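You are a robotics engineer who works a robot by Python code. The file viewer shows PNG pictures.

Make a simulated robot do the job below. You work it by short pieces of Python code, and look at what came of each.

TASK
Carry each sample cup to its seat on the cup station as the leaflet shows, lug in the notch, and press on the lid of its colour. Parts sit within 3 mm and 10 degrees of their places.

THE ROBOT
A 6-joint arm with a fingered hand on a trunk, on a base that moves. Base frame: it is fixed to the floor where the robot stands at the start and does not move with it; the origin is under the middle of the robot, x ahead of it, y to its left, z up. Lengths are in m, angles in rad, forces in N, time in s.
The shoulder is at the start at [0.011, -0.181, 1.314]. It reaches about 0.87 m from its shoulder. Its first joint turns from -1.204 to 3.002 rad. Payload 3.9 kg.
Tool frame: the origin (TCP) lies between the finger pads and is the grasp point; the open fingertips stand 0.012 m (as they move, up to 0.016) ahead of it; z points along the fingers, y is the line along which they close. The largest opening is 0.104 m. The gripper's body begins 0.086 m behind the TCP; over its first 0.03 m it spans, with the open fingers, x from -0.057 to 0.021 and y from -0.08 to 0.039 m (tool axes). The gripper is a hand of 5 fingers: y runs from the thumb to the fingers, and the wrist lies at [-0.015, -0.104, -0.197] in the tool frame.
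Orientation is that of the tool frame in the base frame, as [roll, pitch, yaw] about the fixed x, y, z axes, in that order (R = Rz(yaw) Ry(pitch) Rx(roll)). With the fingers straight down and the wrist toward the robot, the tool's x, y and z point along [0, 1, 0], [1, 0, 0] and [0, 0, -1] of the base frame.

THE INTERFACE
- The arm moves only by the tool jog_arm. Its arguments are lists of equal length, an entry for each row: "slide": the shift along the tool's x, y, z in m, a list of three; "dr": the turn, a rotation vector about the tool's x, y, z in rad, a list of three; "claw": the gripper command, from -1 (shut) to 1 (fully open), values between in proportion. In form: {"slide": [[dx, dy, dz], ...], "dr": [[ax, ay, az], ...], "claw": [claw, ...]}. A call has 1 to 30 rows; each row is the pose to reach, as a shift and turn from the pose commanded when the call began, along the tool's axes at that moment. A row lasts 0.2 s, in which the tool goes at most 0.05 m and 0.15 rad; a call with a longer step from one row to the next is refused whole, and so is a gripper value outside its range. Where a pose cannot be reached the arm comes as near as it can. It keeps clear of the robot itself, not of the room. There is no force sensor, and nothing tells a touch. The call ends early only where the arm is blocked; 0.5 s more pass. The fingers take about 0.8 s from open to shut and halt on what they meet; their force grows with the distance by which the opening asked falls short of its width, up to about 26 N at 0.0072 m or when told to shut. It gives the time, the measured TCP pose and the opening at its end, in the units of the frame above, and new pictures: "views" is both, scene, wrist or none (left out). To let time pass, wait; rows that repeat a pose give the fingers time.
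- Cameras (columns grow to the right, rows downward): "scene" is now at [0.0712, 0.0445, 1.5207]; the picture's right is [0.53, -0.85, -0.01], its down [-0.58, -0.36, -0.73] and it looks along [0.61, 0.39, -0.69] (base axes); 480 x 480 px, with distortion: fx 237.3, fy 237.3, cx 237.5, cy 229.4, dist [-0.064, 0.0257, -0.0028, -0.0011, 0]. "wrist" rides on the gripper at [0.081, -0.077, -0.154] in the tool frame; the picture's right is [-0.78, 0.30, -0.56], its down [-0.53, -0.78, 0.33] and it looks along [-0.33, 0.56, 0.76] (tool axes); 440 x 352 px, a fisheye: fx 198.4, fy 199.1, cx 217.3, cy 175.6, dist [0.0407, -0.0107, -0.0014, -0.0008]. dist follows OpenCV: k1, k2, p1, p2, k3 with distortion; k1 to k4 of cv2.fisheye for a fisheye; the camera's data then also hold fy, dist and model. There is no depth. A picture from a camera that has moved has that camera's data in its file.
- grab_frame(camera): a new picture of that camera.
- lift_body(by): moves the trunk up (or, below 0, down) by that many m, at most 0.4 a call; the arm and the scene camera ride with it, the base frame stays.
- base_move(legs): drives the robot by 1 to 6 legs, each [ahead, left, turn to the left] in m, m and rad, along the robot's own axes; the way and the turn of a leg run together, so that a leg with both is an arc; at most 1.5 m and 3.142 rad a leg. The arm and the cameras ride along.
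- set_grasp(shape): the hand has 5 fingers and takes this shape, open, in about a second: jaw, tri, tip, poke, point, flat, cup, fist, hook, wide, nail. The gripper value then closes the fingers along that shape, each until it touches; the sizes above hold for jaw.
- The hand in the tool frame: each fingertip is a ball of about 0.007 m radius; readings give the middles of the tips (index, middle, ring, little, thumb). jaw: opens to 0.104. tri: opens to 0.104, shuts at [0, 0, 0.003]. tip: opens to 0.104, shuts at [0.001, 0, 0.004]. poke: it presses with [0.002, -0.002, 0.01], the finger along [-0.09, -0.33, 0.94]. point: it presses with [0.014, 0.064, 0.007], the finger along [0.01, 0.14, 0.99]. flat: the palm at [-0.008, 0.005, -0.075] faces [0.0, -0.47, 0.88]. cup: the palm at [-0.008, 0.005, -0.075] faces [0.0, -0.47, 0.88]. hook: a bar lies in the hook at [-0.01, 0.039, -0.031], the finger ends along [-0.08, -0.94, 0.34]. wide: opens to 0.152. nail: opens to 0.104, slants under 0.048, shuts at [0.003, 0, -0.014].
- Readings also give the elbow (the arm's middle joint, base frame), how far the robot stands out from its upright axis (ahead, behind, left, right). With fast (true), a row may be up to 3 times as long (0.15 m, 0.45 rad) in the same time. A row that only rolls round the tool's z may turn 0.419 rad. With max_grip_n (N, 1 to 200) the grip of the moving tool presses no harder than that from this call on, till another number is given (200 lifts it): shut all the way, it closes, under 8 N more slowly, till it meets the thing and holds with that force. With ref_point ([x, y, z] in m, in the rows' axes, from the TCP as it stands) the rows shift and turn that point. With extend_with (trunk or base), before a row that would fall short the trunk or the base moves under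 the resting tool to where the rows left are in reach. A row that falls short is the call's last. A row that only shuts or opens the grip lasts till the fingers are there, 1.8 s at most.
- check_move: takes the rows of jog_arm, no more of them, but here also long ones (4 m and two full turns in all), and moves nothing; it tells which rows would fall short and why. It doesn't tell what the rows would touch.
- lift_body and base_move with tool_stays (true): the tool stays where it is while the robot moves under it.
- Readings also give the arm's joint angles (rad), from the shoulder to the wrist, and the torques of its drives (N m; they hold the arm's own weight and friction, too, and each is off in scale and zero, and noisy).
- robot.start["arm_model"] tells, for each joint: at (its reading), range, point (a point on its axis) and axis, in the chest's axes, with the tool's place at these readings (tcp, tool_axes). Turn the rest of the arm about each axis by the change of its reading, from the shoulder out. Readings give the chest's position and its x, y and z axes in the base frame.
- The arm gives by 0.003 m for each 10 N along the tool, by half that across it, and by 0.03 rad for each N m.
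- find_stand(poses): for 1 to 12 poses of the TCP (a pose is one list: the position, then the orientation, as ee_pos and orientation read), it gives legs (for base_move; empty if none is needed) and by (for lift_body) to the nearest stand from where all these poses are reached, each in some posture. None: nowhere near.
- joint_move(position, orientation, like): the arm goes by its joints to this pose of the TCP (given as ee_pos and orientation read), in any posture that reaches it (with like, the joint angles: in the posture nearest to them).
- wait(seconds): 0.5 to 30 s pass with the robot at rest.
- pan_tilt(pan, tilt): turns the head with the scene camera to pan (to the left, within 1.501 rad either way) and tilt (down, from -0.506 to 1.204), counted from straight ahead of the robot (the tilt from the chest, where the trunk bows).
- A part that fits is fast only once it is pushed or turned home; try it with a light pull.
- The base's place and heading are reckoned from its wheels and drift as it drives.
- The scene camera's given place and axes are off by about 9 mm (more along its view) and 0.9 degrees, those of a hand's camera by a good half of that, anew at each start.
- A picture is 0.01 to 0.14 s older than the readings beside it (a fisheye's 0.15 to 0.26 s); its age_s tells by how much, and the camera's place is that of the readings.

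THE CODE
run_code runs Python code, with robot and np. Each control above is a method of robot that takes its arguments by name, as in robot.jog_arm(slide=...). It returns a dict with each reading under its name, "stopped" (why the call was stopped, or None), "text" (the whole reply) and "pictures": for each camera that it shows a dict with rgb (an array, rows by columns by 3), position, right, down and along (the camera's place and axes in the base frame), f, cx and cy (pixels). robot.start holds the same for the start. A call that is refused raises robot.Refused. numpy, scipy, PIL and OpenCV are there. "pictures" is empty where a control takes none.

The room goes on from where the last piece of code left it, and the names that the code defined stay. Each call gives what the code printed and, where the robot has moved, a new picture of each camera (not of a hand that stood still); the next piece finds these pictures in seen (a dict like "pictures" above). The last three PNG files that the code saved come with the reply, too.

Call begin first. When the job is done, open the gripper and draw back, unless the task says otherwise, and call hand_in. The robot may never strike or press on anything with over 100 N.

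Request:
begin()

```text
The code runs in /workdir/runs/start0.
time_s: 0.0
ee_pos: [0.3871, -0.2082, 1.0658]
orientation: [-3.141, -0.003, 1.571]
width: 0.1035
shape: jaw
fingertips: [[0.0057, 0.0583, 0.0033], [-0.0108, 0.059, 0.004], [-0.0279, 0.0591, 0.0002], [-0.0427, 0.0579, -0.019], [0.0007, -0.0587, 0.0024]]
joint angles: [-0.637, 2.361, 0.0, 2.512, 0.291, -0.759, 2.166]
joint torques: [10.53, 7.23, 0.77, 0.22, -0.69, -0.5, -0.16]
elbow: [0.1739, -0.4139, 1.4851]
trunk travel left (down, up): [-0.416, 0.041]
robot x, y, heading: [-0.0024, 0.0003, 0.002]
stands out: [0.464, 0.284, 0.284, 0.497]
chest position: [-0.0281, -0.0027, 1.3132]
chest axes: [[1.0, 0.0, -0.0058], [0.0, 1.0, 0.003], [0.0058, -0.003, 1.0]]
head pan, tilt: [0.562, 0.752]
at 0 s; pictures: scene, wrist
```

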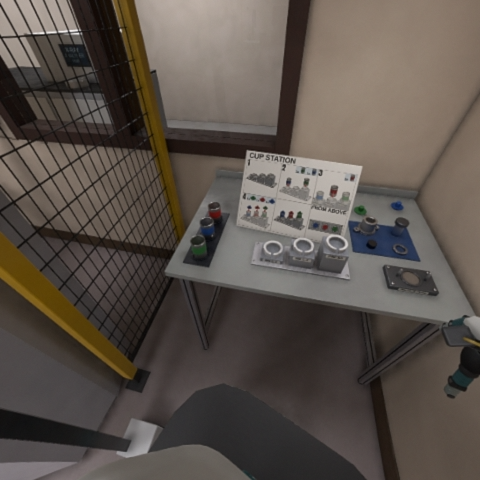

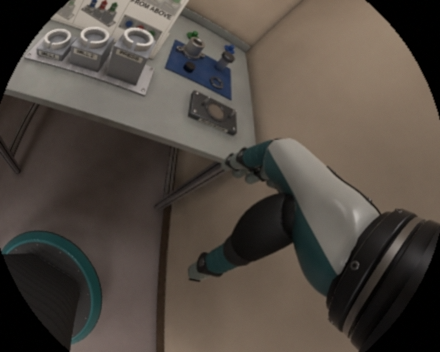

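```python
import cv2, json
from PIL import Image
s=robot.start
for k,v in s.items():
    if k not in('pictures','text'): print(k, v)
for k,p in s['pictures'].items():
    print(k,{a:b for a,b in p.items() if a!='rgb'})
def save(img,name,box=None,sc=3):
    im=Image.fromarray(img)
    if box: im=im.crop(box)
    im=im.resize((int(im.width*sc),int(im.height*sc)),Image.BICUBIC)
    im.save(name)
save(s['pictures']['scene']['rgb'],'a.png',(160,130,460,330),4)
save(s['pictures']['wrist']['rgb'],'b.png',(0,0,280,180),4)
```

```text
stopped None
time_s 0.0
ee_pos [0.3871, -0.2082, 1.0658]
orientation [-3.141, -0.003, 1.571]
width 0.1035
shape jaw
fingertips [[0.0057, 0.0583, 0.0033], [-0.0108, 0.059, 0.004], [-0.0279, 0.0591, 0.0002], [-0.0427, 0.0579, -0.019], [0.0007, -0.0587, 0.0024]]
joint angles [-0.637, 2.361, 0.0, 2.512, 0.291, -0.759, 2.166]
joint torques [10.53, 7.23, 0.77, 0.22, -0.69, -0.5, -0.16]
elbow [0.1739, -0.4139, 1.4851]
trunk travel left (down, up) [-0.416, 0.041]
robot x, y, heading [-0.0024, 0.0003, 0.002]
stands out [0.464, 0.284, 0.284, 0.497]
chest position [-0.0281, -0.0027, 1.3132]
chest axes [[1.0, 0.0, -0.0058], [0.0, 1.0, 0.003], [0.0058, -0.003, 1.0]]
head pan, tilt [0.562, 0.752]
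arm_model {'at': [-0.63705, 2.36091, 0.0, 2.51188, 0.29077, -0.75992, 2.16613], 'range': [[-1.15192, 2.96706], [-0.40143, 2.56563], [0.0, 0.0], [0.03491, 2.51327], [-2.86234, 2.86234], [-2.00713, 2.00713], [-3.00197, 3.00197]], 'point': [[0.0393, -0.1077, 0.0014], [0.0393, -0.1774, 0.0016], [0.0812, -0.2471, 0.0585], [0.2031, -0.4098, 0.1736], [0.2427, -0.3673, 0.0905], [0.3107, -0.2158, -0.0464], [0.344, -0.216, -0.0901]], 'axis': [[0.0, -1.0, 0.003], [-0.8042, 0.0018, 0.5944], [0.0, 0.0, 0.0], [0.4183, 0.7121, 0.5639], [0.1324, 0.5664, -0.8134], [0.6583, 0.5633, 0.4993], [0.6064, -0.0039, -0.7951]], 'slides': [False, False, False, False, False, False, False], 'tcp': [0.4162, -0.2017, -0.2431], 'tool_axes': [[0.0, 1.0, -0.0049], [1.0, 0.0, 0.0058], [0.0058, -0.0049, -1.0]]}
scene {'position': array([0.0712, 0.0445, 1.5207]), 'right': array([ 0.5327, -0.8463, -0.0056]), 'down': array([-0.5828, -0.362 , -0.7275]), 'along': array([ 0.6136,  0.3908, -0.6861]), 'f': 237.3, 'cx': 237.5, 'cy': 229.4, 'fy': 237.3, 'dist': array([-0.064 ,  0.0257, -0.0028, -0.0011,  0.    ]), 'model': 'radial', 'age_s': 0.038}
wrist {'position': array([ 0.3102, -0.1269,  1.2192]), 'right': array([ 0.2978, -0.7765,  0.5554]), 'down': array([-0.778 , -0.5345, -0.3302]), 'along': array([ 0.5533, -0.3337, -0.7632]), 'f': 198.4, 'cx': 217.3, 'cy': 175.6, 'fy': 199.1, 'dist': array([ 0.0407, -0.0107, -0.0014, -0.0008]), 'model': 'fisheye', 'age_s': 0.158}
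at 0 s; pictures: a.png, b.png
```

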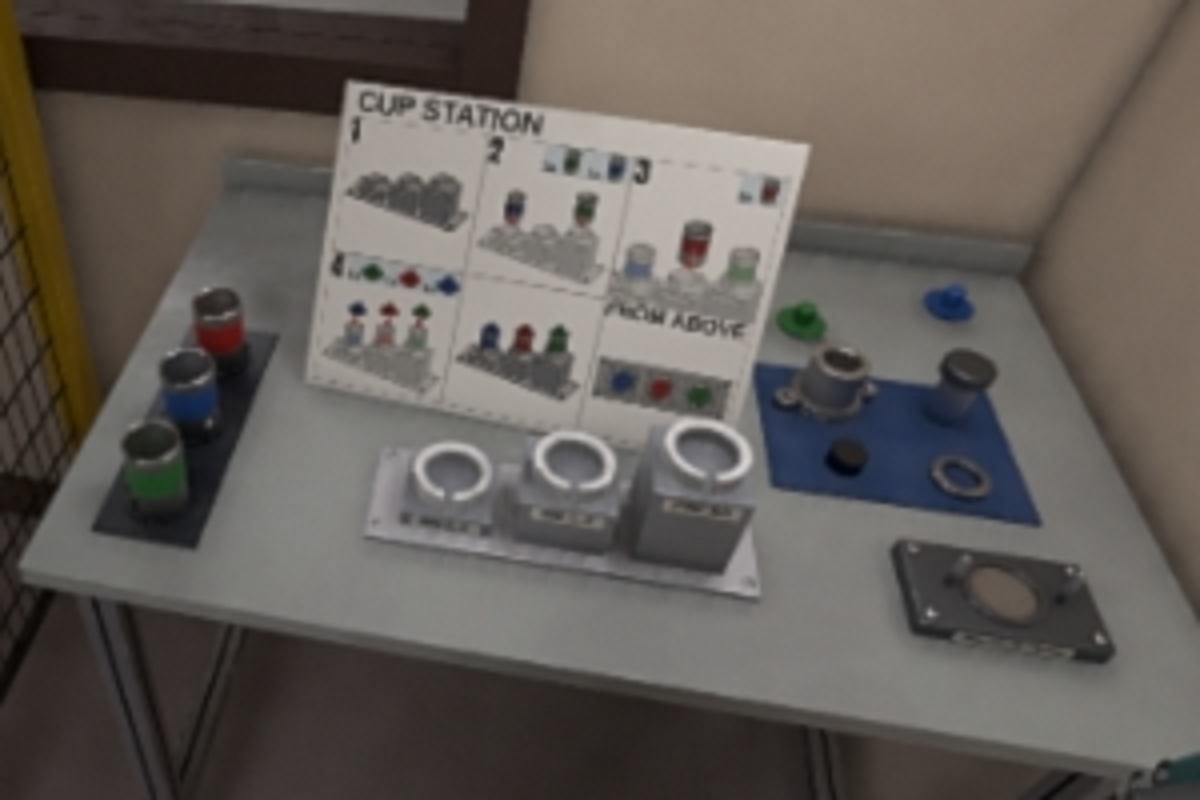

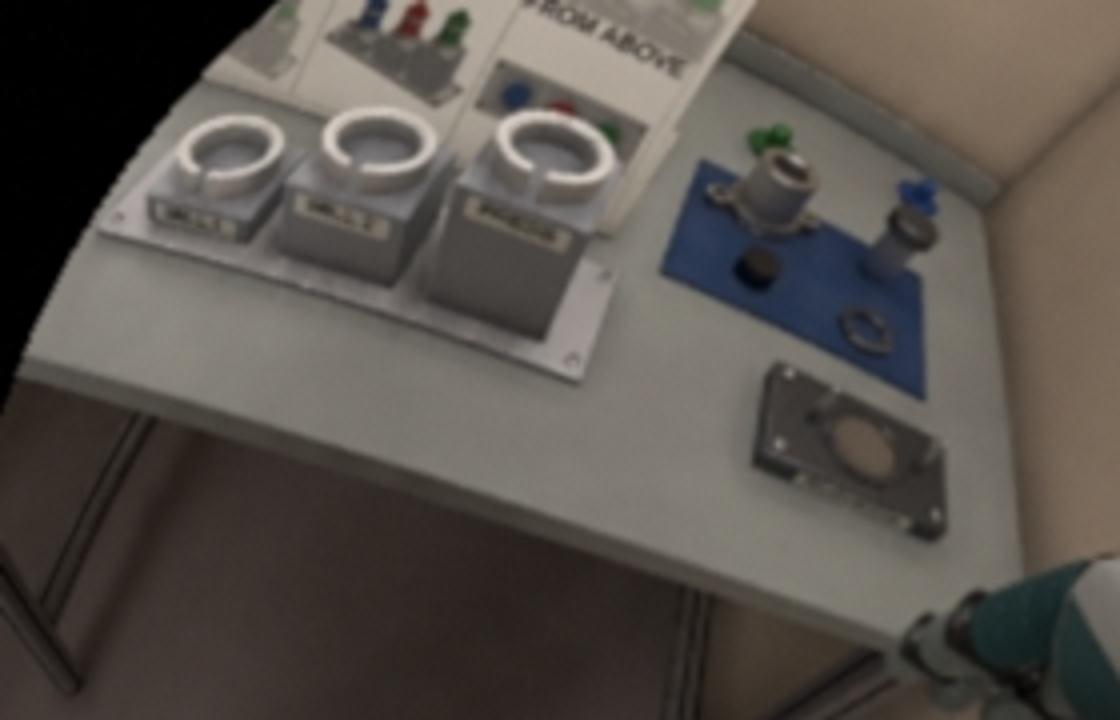

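```python
from scipy.spatial.transform import Rotation as Rot
from scipy.optimize import least_squares
np.set_printoptions(precision=4,suppress=True,linewidth=150)
def camR(p):
    M=np.stack([p['right'],p['down'],p['along']],1)
    u,_,vt=np.linalg.svd(M); return u@vt
def Kof(p): return np.array([[p['f'],0,p['cx']],[0,p.get('fy',p['f']),p['cy']],[0,0,1.]])
def ray(p,uv):
    uv=np.array(uv,float).reshape(-1,1,2)
    if p['model']=='fisheye':
        x=(uv[:,0,0]-p['cx'])/p['f']; y=(uv[:,0,1]-p['cy'])/p['fy']
        td=np.hypot(x,y); t=td.copy(); k=p['dist']
        for _ in range(20):
            t=td/(1+k[0]*t**2+k[1]*t**4+k[2]*t**6+k[3]*t**8)
        s=np.sin(t)/np.maximum(td,1e-9)
        d=np.stack([x*s,y*s,np.cos(t)],1)
    else:
        n=cv2.undistortPoints(uv,Kof(p),np.array(p['dist'])).reshape(-1,2)
        d=np.c_[n,np.ones(len(n))]; d/=np.linalg.norm(d,axis=1)[:,None]
    d=d@camR(p).T
    return d[0] if len(d)==1 else d
def proj(p,P):
    P=np.array(P,float); one=P.ndim==1
    Q=(P.reshape(-1,3)-p['position'])@camR(p)
    if p['model']=='fisheye':
        r=np.hypot(Q[:,0],Q[:,1]); t=np.arctan2(r,Q[:,2]); k=p['dist']
        td=t*(1+k[0]*t**2+k[1]*t**4+k[2]*t**6+k[3]*t**8)
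        uv=np.stack([p['cx']+p['f']*td*Q[:,0]/np.maximum(r,1e-12),p['cy']+p['fy']*td*Q[:,1]/np.maximum(r,1e-12)],1)
    else:
        uv=cv2.projectPoints(Q,np.zeros(3),np.zeros(3),Kof(p),np.array(p['dist']))[0].reshape(-1,2)
    return uv[0] if one else uv
def onz(p,uv,z):
    d=ray(p,uv); o=np.array(p['position'])
    if d.ndim==1: return o+d*(z-o[2])/d[2]
    return o+d*((z-o[2])/d[:,2])[:,None]
def tri(obs):
    A=np.zeros((3,3));b=np.zeros(3)
    for p,uv in obs:
        d=ray(p,uv);M=np.eye(3)-np.outer(d,d);A+=M;b+=M@p['position']
    P=np.linalg.solve(A,b)
    return P,[np.round(proj(p,P)-np.array(uv),1) for p,uv in obs]
S0=s['pictures']['scene'];W0=s['pictures']['wrist']
def sc(u,v): return (160+u/4-.5,130+v/4-.5)
def wc(u,v): return (u/4-.5,v/4-.5)
for n,a,b in [('plateFR',(759,598),(582,380)),('plateFL',(364,538),(100,232)),('matFR',(1040,524),(925,398)),('matFL',(772,486),(663,272)),('ring3',(708,452),(555,148)),('ring2',(575,461),(380,143)),('ring1',(453,472),(231,150)),('bluelid',(950,300),(918,195))]:
    print(n,tri([(S0,sc(*a)),(W0,wc(*b))]))
```

```text
plateFR (array([ 0.666 , -0.0294,  0.8423]), [array([-0.4,  0.7]), array([ 0.7, -0.9])])
plateFL (array([0.542 , 0.2907, 0.8502]), [array([-0.1,  0.2]), array([ 0.1, -0.3])])
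matFR (array([ 0.9233, -0.2486,  0.8138]), [array([-0.9,  0.3]), array([ 0.8, -0.1])])
matFL (array([ 0.8161, -0.0092,  0.8316]), [array([-0.5,  0.5]), array([ 0.7, -0.5])])
ring3 (array([0.6919, 0.055 , 0.9566]), [array([-0.4,  0.4]), array([ 0.6, -0.4])])
ring2 (array([0.6575, 0.1515, 0.9216]), [array([-0.4,  0.7]), array([ 0.8, -0.9])])
ring1 (array([0.6196, 0.2457, 0.8894]), [array([-0.3,  0.5]), array([ 0.5, -0.7])])
bluelid (array([ 1.2473, -0.1269,  0.8258]), [array([-1.2,  0.5]), array([ 1.1, -0.1])])
at 0 s; pictures: none, as the robot has not moved
```

```python
for n,a in [('tableFL',(22,570)),('tableF2',(1100,765)),('tableBL',(225,190)),('tableBR',(1025,275)),('green',(157,512)),('blue',(190,435)),('red',(222,368)),('leafL',(305,383)),('leafR',(735,455)),('glid',(800,322)),('blid',(950,305)),('plateFR',(759,598)),('plateFL',(364,538))]:
    print(n,onz(S0,sc(*a),0.84))
for n,a,z in [('fencefoot',(140,380),0),('wallbase',(380,440),0),('wallbase2',(362,330),0),('legFL',(207,347),0),('legFR',(360,381),0),('whitefoot',(140,437),0)]:
    print(n,onz(S0,a,z))
r=robot.pan_tilt(pan=-0.2,tilt=0.7); save(r['pictures']['scene']['rgb'],'a.png',None,2); Sa=r['pictures']['scene']
r=robot.pan_tilt(pan=1.3,tilt=0.8); save(r['pictures']['scene']['rgb'],'b.png',None,2); Sb=r['pictures']['scene']
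r=robot.pan_tilt(pan=0.3,tilt=0.75); save(r['pictures']['scene']['rgb'],'c.png',None,2); Sc=r['pictures']['scene']
print(r['text'])
```

```text
tableFL [0.358  0.5329 0.84  ]
tableF2 [ 0.6516 -0.2935  0.84  ]
tableBL [0.971  0.7561 0.84  ]
tableBR [ 1.3388 -0.2048  0.84  ]
green [0.4745 0.4735 0.84  ]
blue [0.5711 0.5089 0.84  ]
red [0.6708 0.5417 0.84  ]
leafL [0.6979 0.4523 0.84  ]
leafR [0.8332 0.0321 0.84  ]
glid [1.0886 0.0206 0.84  ]
blid [ 1.2198 -0.129   0.84  ]
plateFR [ 0.6717 -0.0302  0.84  ]
plateFL [0.55   0.2947 0.84  ]
fencefoot [0.0772 0.7138 0.    ]
wallbase [ 0.5212 -0.4904  0.    ]
wallbase2 [ 1.0468 -0.2954  0.    ]
legFL [0.4314 0.5042 0.    ]
legFR [ 0.7341 -0.3509  0.    ]
whitefoot [-0.0963  0.5186  0.    ]
time_s: 5.2
ee_pos: [0.387, -0.2082, 1.0658]
orientation: [-3.139, -0.003, 1.571]
width: 0.1035
shape: jaw
fingertips: [[0.0057, 0.0583, 0.0033], [-0.0108, 0.059, 0.004], [-0.0279, 0.0591, 0.0002], [-0.0427, 0.0579, -0.019], [0.0007, -0.0587, 0.0024]]
joint angles: [-0.637, 2.36, 0.0, 2.512, 0.291, -0.759, 2.164]
joint torques: [10.17, 7.18, 0.67, 0.21, -0.68, -0.52, -0.19]
elbow: [0.1766, -0.4155, 1.4869]
trunk travel left (down, up): [-0.416, 0.041]
robot x, y, heading: [-0.0024, 0.0003, 0.002]
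stands out: [0.463, 0.284, 0.284, 0.498]
chest position: [-0.0281, -0.0027, 1.3132]
chest axes: [[1.0, 0.0, -0.0058], [0.0, 1.0, 0.003], [0.0058, -0.003, 1.0]]
head pan, tilt: [0.302, 0.75]
at 5 s; pictures: scene, wrist, a.png, b.png, c.png
```

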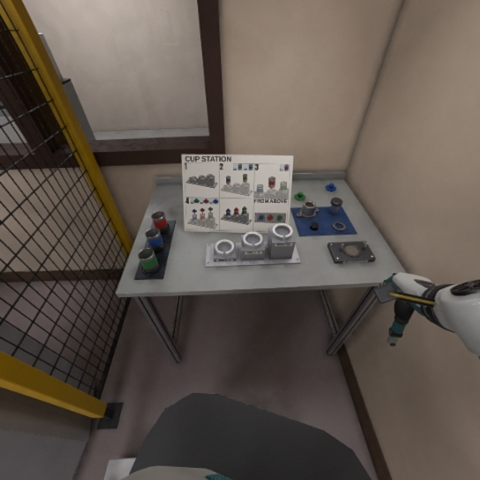

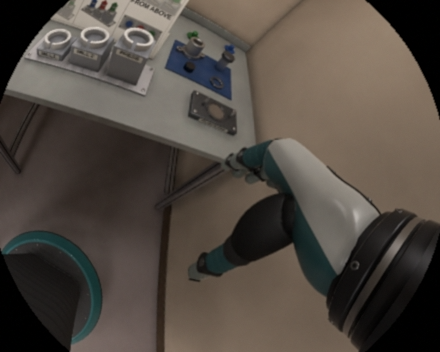

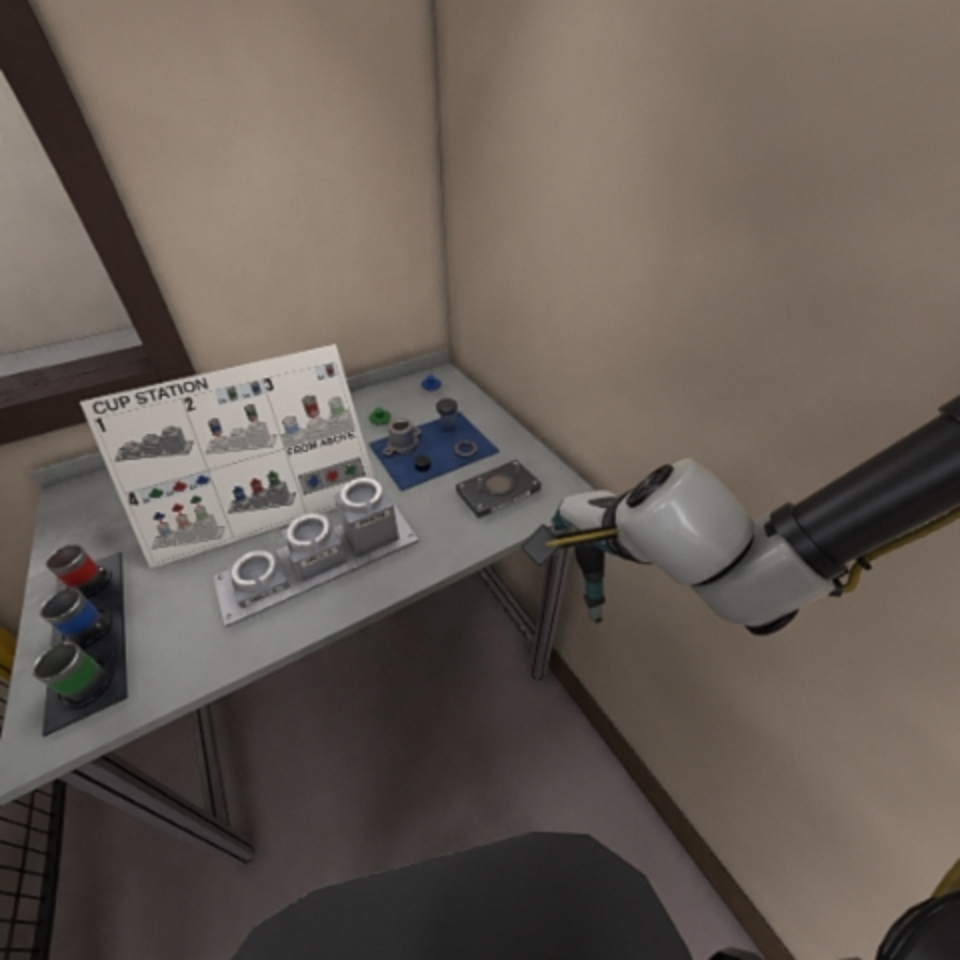

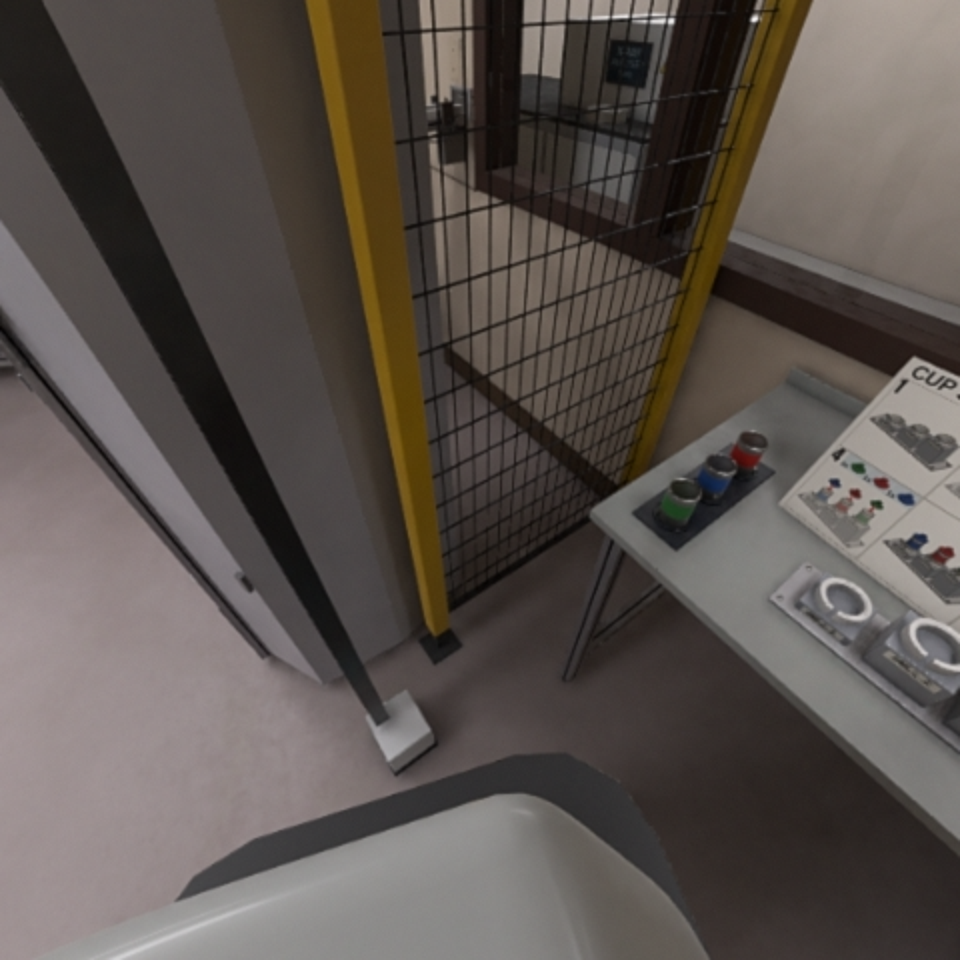

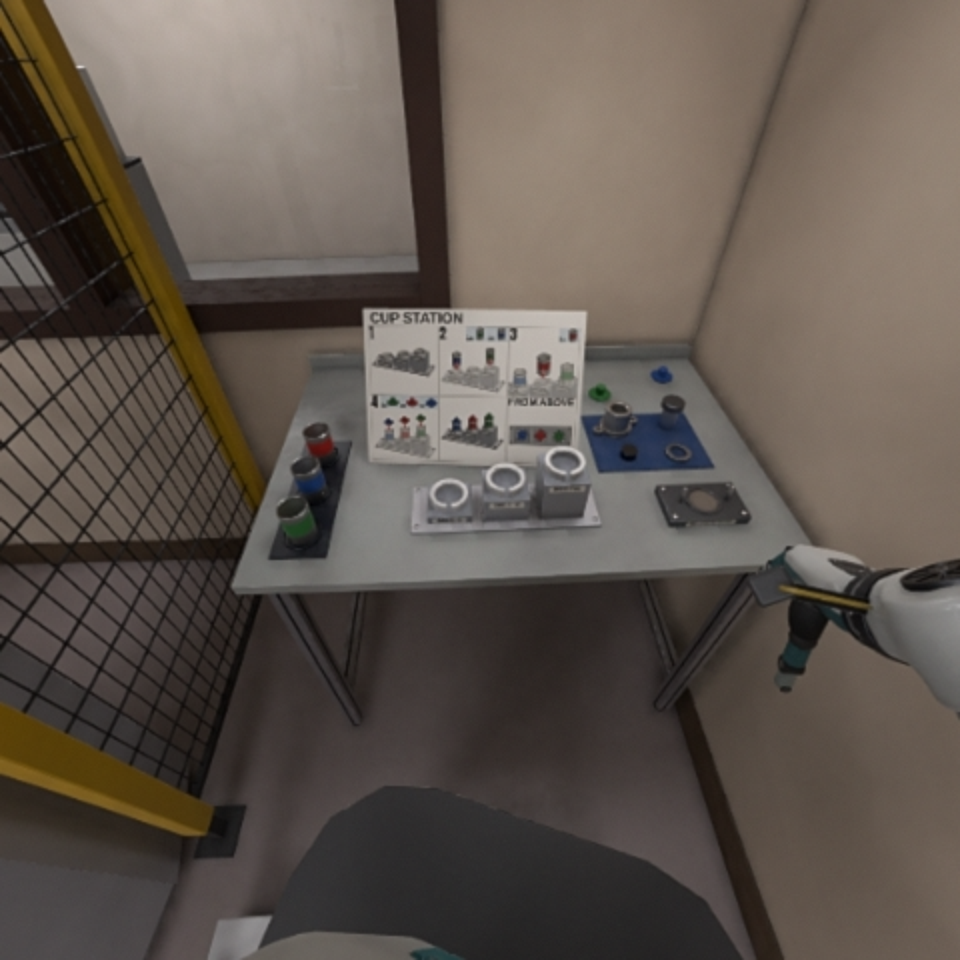

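```python
TH=0.35
def Rz(a): return Rot.from_euler('z',a).as_matrix()
def Ry(a): return Rot.from_euler('y',a).as_matrix()
def Rx(a): return Rot.from_euler('x',a).as_matrix()
def T2B(P): return np.array(P,float)@Rz(TH).T
def B2T(P): return np.array(P,float)@Rz(TH)
def h(u,v): return (u/2-.5,v/2-.5)
for n,a,z in [('foot1',(405,690),0.03),('foot2',(436,735),0.03),('foot3',(395,770),0.03),('foot4',(368,718),0.03),('pole',(380,718),0.03),('fence',(440,645),0),('cab',(330,685),0),('leg',(568,680),0),('fence2',(600,515),0)]:
    print(n,B2T(onz(Sb,h(*a),z)))
for n,a,z in [('wall1',(555,665),0),('wall2',(790,950),0),('leg',(540,678),0),('legL',(250,860),0),('tBR',(450,362),.84),('tR',(590,488),.84)]:
    print(n,B2T(onz(Sa,h(*a),z)))
AM=s['arm_model']
q0=np.array(AM['at']);AP=np.array(AM['point']);AX=np.array(AM['axis']);RNG=np.array(AM['range'])
def fk(q,pts=False):
    R=np.eye(3);t=np.zeros(3);out=[]
    for i in range(7):
        out.append(R@AP[i]+t)
        if i==2: continue
        a=AX[i]/np.linalg.norm(AX[i])
        Ri=Rot.from_rotvec(a*(q[i]-q0[i])).as_matrix()
        t=R@(AP[i]-Ri@AP[i])+t; R=R@Ri
    p=R@np.array(AM['tcp'])+t; Rt=R@np.array(AM['tool_axes']).T
    return (p,Rt,np.array(out)) if pts else (p,Rt)
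ST={}
def upd(r):
    ST['r']=r; ST['p']=np.array(r['ee_pos']); ST['R']=Rot.from_euler('xyz',r['orientation']).as_matrix()
    ST['q']=np.array(r['joint angles']); ST['cp']=np.array(r['chest position']); ST['cR']=np.array(r['chest axes']).T
    return r
upd(r)
p,R,pts=fk(ST['q'],True); print(ST['cp']+ST['cR']@p,ST['p']); print(ST['cR']@R); print(ST['R']); print(pts@ST['cR'].T+ST['cp'])
import inspect
print([m for m in dir(robot) if not m.startswith('_')])
```

```text
foot1 [0.1453 0.5948 0.03  ]
foot2 [0.1546 0.4354 0.03  ]
foot3 [0.0165 0.4258 0.03  ]
foot4 [0.0175 0.5879 0.03  ]
pole [0.0461 0.5678 0.03  ]
fence [0.3122 0.6632 0.    ]
cab [-0.0359  0.7524  0.    ]
leg [0.5735 0.3347 0.    ]
fence2 [1.1229 0.736  0.    ]
wall1 [ 0.5634 -0.6591  0.    ]
wall2 [-0.2518 -0.6906  0.    ]
leg [ 0.5546 -0.5901  0.    ]
legL [0.5587 0.3253 0.    ]
tBR [ 1.1739 -0.6389  0.84  ]
tR [ 0.5544 -0.6265  0.84  ]
[ 0.3865 -0.2036  1.067 ] [ 0.387  -0.2082  1.0658]
[[-0.0015  1.     -0.0007]
 [ 1.      0.0015 -0.0018]
 [-0.0018 -0.0007 -1.    ]]
[[-0.0002  1.     -0.0026]
 [ 1.      0.0002  0.003 ]
 [ 0.003  -0.0026 -1.    ]]
[[ 0.0112 -0.1104  1.314 ]
 [ 0.0112 -0.1801  1.314 ]
 [ 0.0534 -0.25    1.3704]
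 [ 0.1759 -0.4132  1.4842]
 [ 0.215  -0.3704  1.4011]
 [ 0.2823 -0.2185  1.2643]
 [ 0.3153 -0.2185  1.2204]]
['Refused', 'start']
at 5 s; pictures: none, as the robot has not moved
```

```python
def ik(p,R,qinit,cp=None,cR=None):
    cp=ST['cp'] if cp is None else cp; cR=ST['cR'] if cR is None else cR
    pl=cR.T@(np.array(p)-cp); Rl=cR.T@R
    idx=[0,1,3,4,5,6]
    def f(x):
        q=np.zeros(7);q[idx]=x
        a,b=fk(q); return np.r_[a-pl,0.2*Rot.from_matrix(b@Rl.T).as_rotvec()]
    lo=RNG[idx,0];hi=RNG[idx,1]
    o=least_squares(f,np.clip(np.array(qinit)[idx],lo+1e-4,hi-1e-4),bounds=(lo,hi),xtol=1e-6,ftol=1e-6)
    q=np.zeros(7);q[idx]=o.x
    return q,np.linalg.norm(o.fun)
def show(r=None):
    r=r or ST['r']
    print('t',r['time_s'],'stop',r['stopped'],'T',B2T(r['ee_pos']),'rpy',r['orientation'],'w',r['width'],'q',r['joint angles'],'elbowT',B2T(r['elbow']))
def base_to(X,Y,hd=TH,**kw):
    x,y,a=ST['r']['robot x, y, heading']
    g=T2B([X,Y,0]); d=Rz(a).T@(g-np.array([x,y,0]))
    legs=[]
    if abs(hd-a)>0.02:
        legs=[[0,0,hd-a]]; d=Rz(hd).T@(g-np.array([x,y,0]))
    legs.append([float(d[0]),float(d[1]),0])
    r=upd(robot.base_move(legs=legs,**kw)); print(r['stopped'],'base',B2T(list(r['robot x, y, heading'][:2])+[0]),r['robot x, y, heading'][2]); return r
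r=base_to(0.10,0.08); print(r['text'])
r=upd(robot.pan_tilt(pan=0.0,tilt=0.8)); S1=r['pictures']['scene']; save(S1['rgb'],'a.png',(60,100,420,320),3.5)
```

```text
None base [0.1019 0.0824 0.    ] 0.347
time_s: 8.1
ee_pos: [0.5056, 0.0483, 1.0652]
orientation: [-3.141, 0.001, 1.92]
width: 0.1035
shape: jaw
fingertips: [[0.0057, 0.0583, 0.0033], [-0.0108, 0.059, 0.004], [-0.0279, 0.0591, 0.0002], [-0.0427, 0.0579, -0.019], [0.0007, -0.0587, 0.0024]]
joint angles: [-0.637, 2.361, 0.0, 2.512, 0.291, -0.759, 2.164]
joint torques: [10.35, 6.71, 0.81, 0.1, -0.59, -0.56, -0.17]
elbow: [0.3767, -0.2192, 1.4856]
trunk travel left (down, up): [-0.416, 0.041]
robot x, y, heading: [0.0675, 0.1124, 0.347]
stands out: [0.465, 0.308, 0.284, 0.496]
chest position: [0.0479, 0.0987, 1.3134]
chest axes: [[0.9399, 0.3415, -0.0069], [-0.3415, 0.9399, 0.0019], [0.0071, 0.0006, 1.0]]
head pan, tilt: [0.302, 0.75]
at 9 s; pictures: scene, wrist, a.png
```

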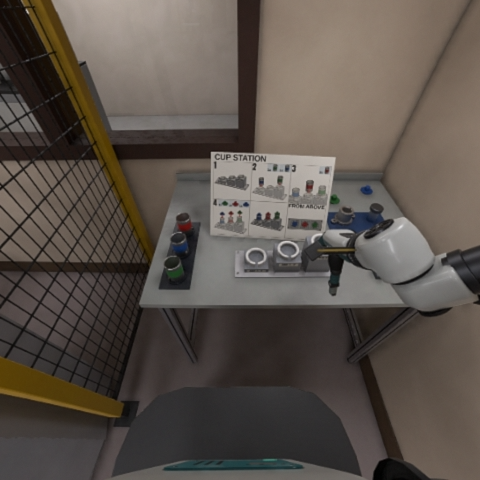

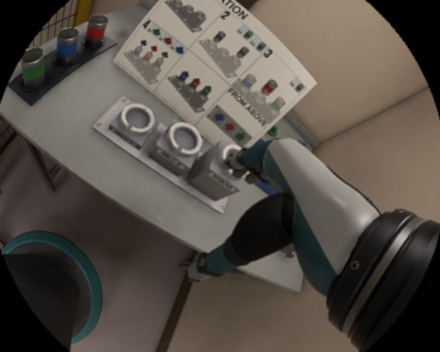

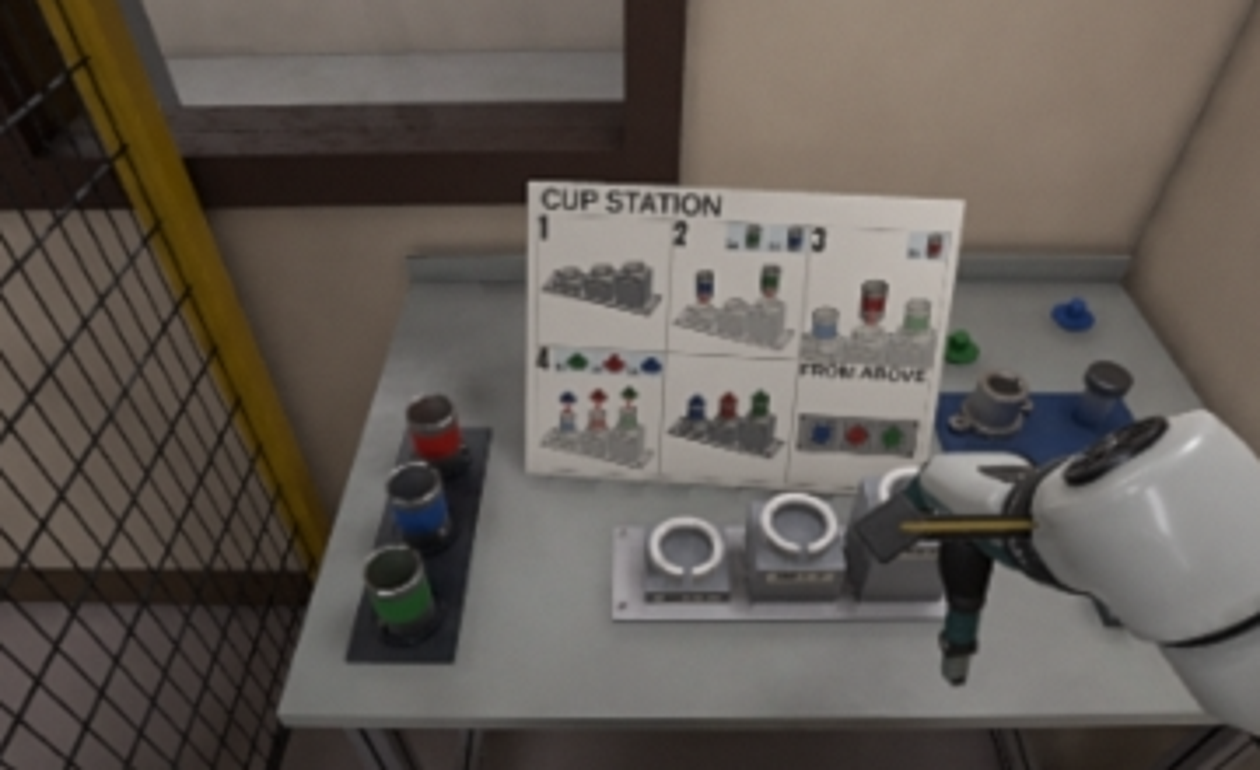

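```python
W1=seen['wrist']
def s1(u,v): return (60+u/3.5-.5,100+v/3.5-.5)
for n,obs in [('leafTL',[(S1,s1(528,181)),(Sc,h(363,308)),(S0,sc(347,80))]),('leafTR',[(S1,s1(965,199)),(Sc,h(587,311)),(S0,sc(810,144)),(W1,(317,85))]),('leafBL',[(S1,s1(526,473)),(S0,sc(305,383)),(W1,(113,61))]),
  ('greenTop',[(S1,s1(394,569)),(S0,sc(152,443)),(W1,(33,55))]),('blueTop',[(S1,s1(414,484)),(S0,sc(187,368)),(W1,(68,35))]),('redTop',[(S1,s1(432,413)),(S0,sc(218,305)),(W1,(98,20))]),
  ('ring1',[(S1,s1(686,547)),(S0,sc(453,472)),(W0,wc(231,150)),(W1,(137,117))]),('ring2',[(S1,s1(799,523)),(S0,sc(575,461)),(W0,wc(380,143)),(W1,(184,138))])]:
    P,e=tri(obs); print(n,B2T(P),e)
RD=np.array([[0,1,0],[1,0,0],[0,0,-1.]]).T
def Rdn(yaw=0,pitch=0,roll=0):
    # table frame; pitch>0: fingers swing toward tool y (forward)
    return Rz(yaw)@Rx(roll)@Ry(-pitch)@RD
def curT(): return B2T(ST['p']),Rz(TH).T@ST['R']
ST['claw']=1.0
def rows_for(way,step=0.035,rstep=0.11,frm=None):
    p0,R0=frm if frm else (ST['p'],ST['R'])
    sl=[];dr=[];pa,Ra=p0,R0
    for pT,RT in way:
        pb=T2B(pT);Rb=Rz(TH)@RT
        rv=Rot.from_matrix(Ra.T@Rb).as_rotvec()
        n=max(1,int(np.ceil(max(np.linalg.norm(pb-pa)/step,np.linalg.norm(rv)/rstep))))
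        for i in range(1,n+1):
            p=pa+(pb-pa)*i/n;R=Ra@Rot.from_rotvec(rv*i/n).as_matrix()
            sl.append(p);dr.append(R)
        pa,Ra=pb,Rb
    return sl,dr
def rel(ps,Rs,p0,R0):
    return [list(map(float,R0.T@(p-p0))) for p in ps],[list(map(float,Rot.from_matrix(R0.T@R).as_rotvec())) for R in Rs]
def chk(way):
    a,b=rel([T2B(p) for p,R in way],[Rz(TH)@R for p,R in way],ST['p'],ST['R'])
    r=robot.check_move(slide=a,dr=b,claw=[ST['claw']]*len(a)); return r['text']
def path(way,step=0.035,rstep=0.11,claw=None,views='none',quiet=False,**kw):
    if claw is not None: ST['claw']=claw
    ps,Rs=rows_for(way,step,rstep)
    for i in range(0,len(ps),30):
        a,b=rel(ps[i:i+30],Rs[i:i+30],ST['p'],ST['R'])
        r=upd(robot.jog_arm(slide=a,dr=b,claw=[float(ST['claw'])]*len(a),views=views,**kw))
        if r['stopped']: break
    if not quiet:
        show(); print('  err',B2T(ST['p'])-way[-1][0],Rot.from_matrix(ST['R']@(Rz(TH)@way[-1][1]).T).as_rotvec()@Rz(TH))
    return r
def mv(p,R=None,**kw):
    if R is None: R=curT()[1]
    return path([(np.array(p,float),R)],**kw)
def simq(way,cp=None,q=None,verbose=True):
    ps,Rs=rows_for(way,0.05,0.15); q=ST['q'].copy() if q is None else q; worst=0;mm=9
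    for p,R in zip(ps,Rs):
        q,e=ik(p,R,q,cp); worst=max(worst,e)
        m=np.minimum(q-RNG[:,0],RNG[:,1]-q)[[0,1,3,4,5,6]]; 
    pts=fk(q,True)[2]@ST['cR'].T+(ST['cp'] if cp is None else cp)
    if verbose: print('q',q,'worst',round(worst,4),'margin',round(m.min(),2),'elbow',B2T(pts[3]),'wrist',B2T(pts[5]))
    return q,worst
CAMP=np.array([0.081,-0.077,-0.154])
wp=W1; CAMP=ST['R'].T@(wp['position']-ST['p']); CAMR=ST['R'].T@camR(wp); print(CAMP,CAMR)
for w in [([0.62,0.0,1.1],Rdn(0.3,0.5)),([0.62,0.28,1.0],Rdn(0.6)),([0.82,0.28,0.91],Rdn(0.6)),([0.61,0.28,0.91],Rdn(0.6)),([0.67,0.02,0.93],Rdn(0.6)),([0.67,-0.19,1.0],Rdn(0.6))]:
    simq([(np.array(w[0]),w[1])])
```

```text
leafTL [0.9239 0.1656 1.128 ] [array([-0.1, -0. ]), array([-0.3, -0.2]), array([0.3, 0.2])]
leafTR [ 0.9211 -0.2619  1.1094] [array([0.4, 0.6]), array([1.1, 0.4]), array([1.3, 0.9]), array([-1.3, -4.6])]
leafBL [0.8056 0.1832 0.8439] [array([-0.3,  0.1]), array([0.3, 0.2]), array([ 0.2, -0.3])]
greenTop [0.6198 0.2789 0.9215] [array([-0.5, -0. ]), array([ 0.4, -0.1]), array([-0.2,  0.2])]
blueTop [0.7228 0.2794 0.9185] [array([-0.5,  0.1]), array([0.4, 0.3]), array([ 0.3, -0.5])]
redTop [0.8211 0.2769 0.9213] [array([-0.4, -0.1]), array([0.4, 0.2]), array([-0.1, -0.1])]
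ring1 [0.6644 0.0166 0.8912] [array([-0.2,  0.7]), array([0.2, 0.6]), array([ 0.8, -0.7]), array([-0.1, -1.3])]
ring2 [ 0.6636 -0.0849  0.9259] [array([-0.2,  0.9]), array([0.3, 1.2]), array([ 0.7, -0.9]), array([ 0.6, -2.3])]
[ 0.0805 -0.0769 -0.1548] [[-0.7775 -0.5337 -0.3328]
 [ 0.2955 -0.777   0.5558]
 [-0.5552  0.3338  0.7618]]
q [-0.8032  2.5656  0.      2.1575 -0.7489 -0.8714  2.9823] worst 0.0688 margin 0.0 elbow [ 0.337  -0.2829  1.484 ] wrist [ 0.4169 -0.1482  1.2203]
q [-0.8943  2.5656  0.      2.3029 -0.9613 -0.8596  2.9948] worst 0.334 margin 0.0 elbow [ 0.3516 -0.2829  1.4632] wrist [ 0.3553 -0.1345  1.1958]
q [-1.0201  2.5656  0.      2.0099 -0.9922 -0.8985  3.002 ] worst 0.454 margin 0.0 elbow [ 0.3685 -0.2829  1.4324] wrist [ 0.4153 -0.1737  1.1507]
q [-1.0724  2.5656  0.      2.2227 -0.9992 -0.9106  2.9764] worst 0.3517 margin 0.0 elbow [ 0.3743 -0.2829  1.419 ] wrist [ 0.3495 -0.1451  1.1472]
q [-1.0775  2.5656  0.      1.913  -0.9601 -0.7138  3.002 ] worst 0.1766 margin 0.0 elbow [ 0.3748 -0.2829  1.4177] wrist [ 0.4329 -0.1873  1.133 ]
q [-0.9652  2.5656  0.      1.6759 -0.9285 -0.277   3.002 ] worst 0.0668 margin 0.0 elbow [ 0.3616 -0.2829  1.4461] wrist [ 0.512  -0.2242  1.1862]
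at 9 s; pictures: none, as the robot has not moved
```

```python
import time
IDX=[0,1,3,4,5,6]
AXn=np.array([a/max(np.linalg.norm(a),1e-9) for a in AX])
TCP0=np.array(AM['tcp']);TA0=np.array(AM['tool_axes']).T
u,_,vt=np.linalg.svd(TA0);TA0=u@vt
def skew(a): return np.array([[0,-a[2],a[1]],[a[2],0,-a[0]],[-a[1],a[0],0]])
KK=[skew(a) for a in AXn];KK2=[k@k for k in KK]
def fkb(Q):
    N=len(Q);R=np.tile(np.eye(3),(N,1,1));t=np.zeros((N,3));P=[];A=[]
    for i in IDX:
        P.append(R@AP[i]+t);A.append(R@AXn[i])
        d=Q[:,i]-q0[i]
        Ri=np.eye(3)+np.sin(d)[:,None,None]*KK[i]+(1-np.cos(d))[:,None,None]*KK2[i]
        t=np.einsum('nij,nj->ni',R,AP[i]-Ri@AP[i])+t;R=R@Ri
    return R@TCP0+t,R@TA0,np.stack(P,1),np.stack(A,1)
def ikb(pl,Rl,Q,it=60):
    Q=Q.copy()
    for k in range(it):
        p,R,P,A=fkb(Q)
        e=np.c_[pl-p,0.25*Rot.from_matrix(Rl@R.transpose(0,2,1)).as_rotvec()]
        J=np.concatenate([np.cross(A,p[:,None]-P),0.25*A],2).transpose(0,2,1)
        lam=1e-3 if k<it*0.6 else 1e-5
        dq=np.linalg.solve(J.transpose(0,2,1)@J+lam*np.eye(6),np.einsum('nij,ni->nj',J,e)[...,None])[...,0]
        dq*=np.minimum(1,0.5/np.maximum(np.abs(dq).max(1),1e-9))[:,None]
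        Q[:,IDX]=np.clip(Q[:,IDX]+dq,RNG[IDX,0],RNG[IDX,1])
    return Q,np.linalg.norm(e,axis=1),P
rs=np.random.RandomState(0)
SEEDS=rs.uniform(RNG[:,0],RNG[:,1],(40,7))
def marg(q): return np.minimum(q-RNG[:,0],RNG[:,1]-q)[IDX].min()
def allik(pT,RT,dch=(0,0,0),dh=0):
    cp=ST['cp']+T2B(dch);cR=Rz(dh)@ST['cR']
    Q,e,P=ikb(cR.T@(T2B(pT)-cp),cR.T@Rz(TH)@RT,SEEDS,45)
    out=[]
    for q,ee,pp in zip(Q,e,P):
        if ee<1e-3 and not any(np.abs(q-o[0]).max()<0.05 for o in out): out.append((q,marg(q),B2T(cp+cR@pp[2])))
    return sorted(out,key=lambda o:-o[1])
t=time.time()
for nm,p in [('green',[0.62,0.28,0.91]),('red',[0.82,0.28,0.91]),('s1',[0.665,0.017,0.93]),('s3',[0.665,-0.185,1.0])]:
    for yaw in [-0.5,0,0.5,1.0,1.5,2.0]:
        o=allik(p,Rdn(yaw))
        print(nm,yaw,[(np.round(q,2).tolist(),round(m,2),np.round(e,2).tolist()) for q,m,e in o])
print(time.time()-t)
```

```text
green -0.5 []
green 0 []
green 0.5 []
green 1.0 []
green 1.5 [([0.82, -0.4, 0.0, 0.63, -2.79, 1.27, 1.84], np.float64(0.0), [0.36, 0.03, 1.13])]
green 2.0 []
red -0.5 []
red 0 []
red 0.5 []
red 1.0 []
red 1.5 []
red 2.0 []
s1 -0.5 [([0.42, -0.28, 0.0, 1.61, 2.57, 1.44, -2.7], np.float64(0.12), [0.27, -0.01, 1.04])]
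s1 0 []
s1 0.5 [([0.47, -0.31, 0.0, 1.52, -0.02, -1.41, -0.45], np.float64(0.09), [0.28, -0.0, 1.05]), ([0.47, 0.01, 0.0, 1.46, -2.84, 1.35, 2.66], np.float64(0.03), [0.29, -0.1, 1.03])]
s1 1.0 [([0.6, 0.06, 0.0, 1.2, -2.54, 1.45, 2.15], np.float64(0.32), [0.33, -0.12, 1.06]), ([0.58, -0.19, 0.0, 1.41, 0.34, -1.59, -0.85], np.float64(0.21), [0.32, -0.04, 1.06])]
s1 1.5 [([0.78, 0.06, 0.0, 0.86, -2.45, 1.61, 1.63], np.float64(0.4), [0.37, -0.12, 1.1]), ([0.76, -0.13, 0.0, 1.14, 0.55, -1.75, -1.27], np.float64(0.25), [0.36, -0.06, 1.09])]
s1 2.0 [([1.1, 0.03, 0.0, 0.25, -2.56, 1.66, 1.07], np.float64(0.22), [0.42, -0.11, 1.19]), ([1.03, -0.14, 0.0, 0.63, 0.56, -1.83, -1.78], np.float64(0.18), [0.41, -0.06, 1.17])]
s3 -0.5 [([0.52, -0.04, 0.0, 1.63, -0.33, -1.56, 0.41], np.float64(0.36), [0.31, -0.09, 1.04])]
s3 0 [([0.5, 0.11, 0.0, 1.72, 0.11, -1.57, 0.01], np.float64(0.44), [0.3, -0.14, 1.04])]
s3 0.5 [([0.57, 0.51, 0.0, 1.38, -2.33, 1.42, 2.58], np.float64(0.42), [0.3, -0.26, 1.09]), ([0.55, 0.26, 0.0, 1.66, 0.55, -1.61, -0.38], np.float64(0.4), [0.31, -0.19, 1.06])]
s3 1.0 [([0.71, 0.48, 0.0, 1.09, -2.17, 1.58, 2.0], np.float64(0.42), [0.33, -0.26, 1.11]), ([0.68, 0.32, 0.0, 1.45, 0.85, -1.74, -0.84], np.float64(0.26), [0.34, -0.21, 1.09])]
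s3 1.5 [([0.92, 0.42, 0.0, 0.73, -2.25, 1.81, 1.45], np.float64(0.2), [0.37, -0.24, 1.15]), ([0.88, 0.29, 0.0, 1.12, 0.9, -1.95, -1.35], np.float64(0.06), [0.38, -0.2, 1.13])]
s3 2.0 []
2.202116012573242
at 9 s; pictures: none, as the robot has not moved
```

```python
FAM={'A':np.array([-0.3,2.0,0,2.0,0.29,-0.76,2.17]),'B':np.array([0.55,0.26,0,1.5,0.4,-1.5,-0.3]),'C':np.array([0.6,0.5,0,1.3,-2.3,1.42,2.3])}
def ikmany(PL,RL,qs,it=60):
    Q=np.tile(qs,(len(PL),1)); Q,e,P=ikb(np.array(PL),np.array(RL),Q,it)
    m=np.minimum(Q-RNG[:,0],RNG[:,1]-Q)[:,IDX].min(1); m[e>1e-3]=-1
    return Q,m,P
xs=np.arange(0.35,0.81,0.05);ys=np.arange(0.1,-0.61,-0.1)
for z in [-0.40,-0.28]:
  for yaw in [0,0.6,1.2]:
    print('z',z,'yaw',yaw,'   rows x, cols y',ys)
    PL=[[x,y,z] for x in xs for y in ys]
    res={f:ikmany(PL,[Rdn(yaw)]*len(PL),FAM[f])[1].reshape(len(xs),-1) for f in FAM}
    for i,x in enumerate(xs):
        print('%.2f'%x,' | '.join(' '.join(' .' if m<0 else '%2d'%(m*10) for m in res[f][i]) for f in FAM))
```

```text
z -0.4 yaw 0    rows x, cols y [ 0.1  0.  -0.1 -0.2 -0.3 -0.4 -0.5 -0.6]
0.35  .  .  .  .  1  .  .  . |  .  .  .  1  1  .  .  . |  .  .  .  .  .  .  .  .
0.40  .  .  .  .  0  4  .  1 |  .  .  .  2  2  4  .  5 |  .  .  .  .  .  .  .  7
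0.45  .  .  .  .  0  0  .  . |  .  .  .  2  4  5  7 11 |  .  .  .  .  .  .  2  6
0.50  .  .  .  .  .  .  .  . |  .  .  .  3  6  7  9  9 |  .  .  .  .  .  .  2  6
0.55  .  .  .  .  .  .  .  . |  .  .  0  3  6  7  9  7 |  .  .  .  .  .  0  3  2
0.60  .  .  .  .  .  .  .  . |  .  .  0  3  5  8  9  . |  .  .  .  .  .  1  5  .
0.65  .  .  .  .  .  .  .  . |  .  .  1  3  5  7  4  . |  .  .  .  .  0  3  .  .
0.70  .  .  .  .  .  .  .  . |  .  0  1  3  5  4  .  . |  .  .  .  .  1  .  .  .
0.75  .  .  .  .  .  .  .  . |  .  .  .  .  .  .  .  . |  .  .  .  .  .  .  .  .
0.80  .  .  .  .  .  .  .  . |  .  .  .  .  .  .  .  . |  .  .  .  .  .  .  .  .
z -0.4 yaw 0.6    rows x, cols y [ 0.1  0.  -0.1 -0.2 -0.3 -0.4 -0.5 -0.6]
0.35  .  .  .  .  2  .  .  . |  .  .  .  1  2  .  .  6 |  .  .  2  1  3  .  .  8
0.40  .  .  .  .  .  3  1  . |  .  .  0  2  3  5  7  8 |  .  .  2  2  4  8  9  5
0.45  .  .  .  .  .  1  .  . |  .  .  1  4  5  7  9  6 |  .  .  2  3  4  7  8  2
0.50  .  .  .  .  .  .  .  . |  .  .  1  4  6  7  7  . |  .  .  2  4  5  8  7  .
0.55  .  .  .  .  .  .  .  . |  .  .  2  5  5  6  6  . |  .  .  2  4  6  7  4  .
0.60  .  .  .  .  .  .  .  . |  .  0  2  4  6  6  .  . |  .  .  2  4  6  6  .  .
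0.65  .  .  .  .  .  .  .  . |  .  0  2  4  6  5  .  . |  .  0  2  4  5  .  .  .
0.70  .  .  .  .  .  .  .  . |  .  1  2  4  .  .  .  . |  .  0  2  4  .  .  .  .
0.75  .  .  .  .  .  .  .  . |  .  .  .  .  .  .  .  . |  .  .  .  .  .  .  .  .
0.80  .  .  .  .  .  .  .  . |  .  .  .  .  .  .  .  . |  .  .  .  .  .  .  .  .
z -0.4 yaw 1.2    rows x, cols y [ 0.1  0.  -0.1 -0.2 -0.3 -0.4 -0.5 -0.6]
0.35  .  .  .  .  1  1  0  . |  .  .  0  2  3  6  7  3 |  .  2  4  6  8  8  5  1
0.40  .  .  .  .  0  0  .  . |  .  .  1  3  5  6  5  . |  .  2  4  5  6  6  4  .
0.45  .  .  .  .  .  .  .  . |  .  .  1  2  4  4  3  . |  .  2  3  4  5  4  3  .
0.50  .  .  .  .  .  .  .  . |  .  0  2  2  3  3  3  . |  0  2  4  4  4  4  .  .
0.55  .  .  .  .  .  .  .  . |  .  0  2  3  3  3  .  . |  0  2  4  4  4  4  .  .
0.60  .  .  .  .  .  .  .  . |  .  1  3  3  3  .  .  . |  1  2  4  5  4  .  .  .
0.65  .  .  .  .  .  .  .  . |  .  1  3  5  .  .  .  . |  .  3  4  2  .  .  .  .
0.70  .  .  .  .  .  .  .  . |  .  .  .  .  .  .  .  . |  .  .  .  .  .  .  .  .
0.75  .  .  .  .  .  .  .  . |  .  .  .  .  .  .  .  . |  .  .  .  .  .  .  .  .
0.80  .  .  .  .  .  .  .  . |  .  .  .  .  .  .  .  . |  .  .  .  .  .  .  .  .
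z -0.28 yaw 0    rows x, cols y [ 0.1  0.  -0.1 -0.2 -0.3 -0.4 -0.5 -0.6]
0.35  .  .  .  .  .  .  .  . |  .  .  .  .  .  .  .  . |  .  .  .  .  .  .  .  .
0.40  .  .  .  0  0  .  .  . |  .  .  .  0  0  .  .  . |  .  .  .  .  .  .  .  .
0.45  .  .  .  0  2  .  .  . |  .  .  .  1  2  .  .  . |  .  .  .  .  .  .  .  4
0.50  .  .  .  .  3  5  5  . |  .  .  .  2  2  5  7  8 |  .  .  .  .  .  .  1  5
0.55  .  .  .  .  1  3  .  0 |  .  .  .  2  3  5  6  7 |  .  .  .  .  .  .  2  6
0.60  .  .  .  .  .  .  0  . |  .  .  0  3  4  5  6  5 |  .  .  .  .  .  0  3  .
0.65  .  .  .  .  .  0  .  . |  .  .  0  3  5  5  7  . |  .  .  .  .  .  1  4  .
0.70  .  .  .  .  .  .  .  . |  .  .  1  3  5  7  .  . |  .  .  .  .  0  2  .  .
0.75  .  .  .  .  .  .  .  . |  .  0  1  3  5  .  .  . |  .  .  .  .  0  .  .  .
0.80  .  .  .  .  .  .  .  . |  .  .  .  .  .  .  .  . |  .  .  .  .  .  .  .  .
z -0.28 yaw 0.6    rows x, cols y [ 0.1  0.  -0.1 -0.2 -0.3 -0.4 -0.5 -0.6]
0.35  .  .  .  .  .  .  .  . |  .  .  .  .  .  .  .  . |  .  .  .  .  .  .  .  .
0.40  .  .  .  1  .  .  .  3 |  .  .  .  0  .  .  .  3 |  .  .  0  .  .  .  .  7
0.45  .  .  .  .  3  5  8  5 |  .  .  0  1  3  5  8  5 |  .  .  1  1  2  5  8  5
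0.50  .  .  .  .  3  .  2  . |  .  .  1  1  4  6  6  4 |  .  .  2  2  3  6  6  2
0.55  .  .  .  .  1  2  0  . |  .  .  1  2  3  4  4  . |  .  .  2  3  4  5  5  .
0.60  .  .  .  .  0  0  .  . |  .  .  2  2  3  4  4  . |  .  .  2  4  5  5  3  .
0.65  .  .  .  .  .  .  .  . |  .  0  2  3  4  4  .  . |  .  .  1  3  5  5  .  .
0.70  .  .  .  .  .  .  .  . |  .  0  2  4  5  .  .  . |  .  0  1  3  4  .  .  .
0.75  .  .  .  .  .  .  .  . |  .  .  2  .  .  .  .  . |  .  .  .  .  .  .  .  .
0.80  .  .  .  .  .  .  .  . |  .  .  .  .  .  .  .  . |  .  .  .  .  .  .  .  .
z -0.28 yaw 1.2    rows x, cols y [ 0.1  0.  -0.1 -0.2 -0.3 -0.4 -0.5 -0.6]
0.35  .  .  .  0  .  .  .  3 |  .  .  .  0  .  .  .  3 |  .  .  1  4  .  .  .  1
0.40  .  .  .  .  .  6  4  . |  .  .  .  2  3  6  5  0 |  .  .  1  3  5  5  3  1
0.45  .  .  .  1  3  3  1  . |  .  .  .  0  3  4  2  . |  .  0  1  2  3  3  2  .
0.50  .  .  .  .  2  1  .  . |  .  .  .  0  1  2  1  . |  .  1  1  2  2  2  1  .
0.55  .  .  .  .  0  .  .  . |  .  0  0  0  1  1  .  . |  0  2  2  2  2  2  .  .
0.60  .  .  .  .  .  .  .  . |  .  1  1  1  1  1  .  . |  1  2  2  2  2  2  .  .
0.65  .  .  .  .  .  .  .  . |  .  1  2  2  2  .  .  . |  1  2  4  3  1  .  .  .
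0.70  .  .  .  .  .  .  .  . |  .  .  3  .  .  .  .  . |  .  .  .  .  .  .  .  .
0.75  .  .  .  .  .  .  .  . |  .  .  .  .  .  .  .  . |  .  .  .  .  .  .  .  .
0.80  .  .  .  .  .  .  .  . |  .  .  .  .  .  .  .  . |  .  .  .  .  .  .  .  .
at 9 s; pictures: none, as the robot has not moved
```

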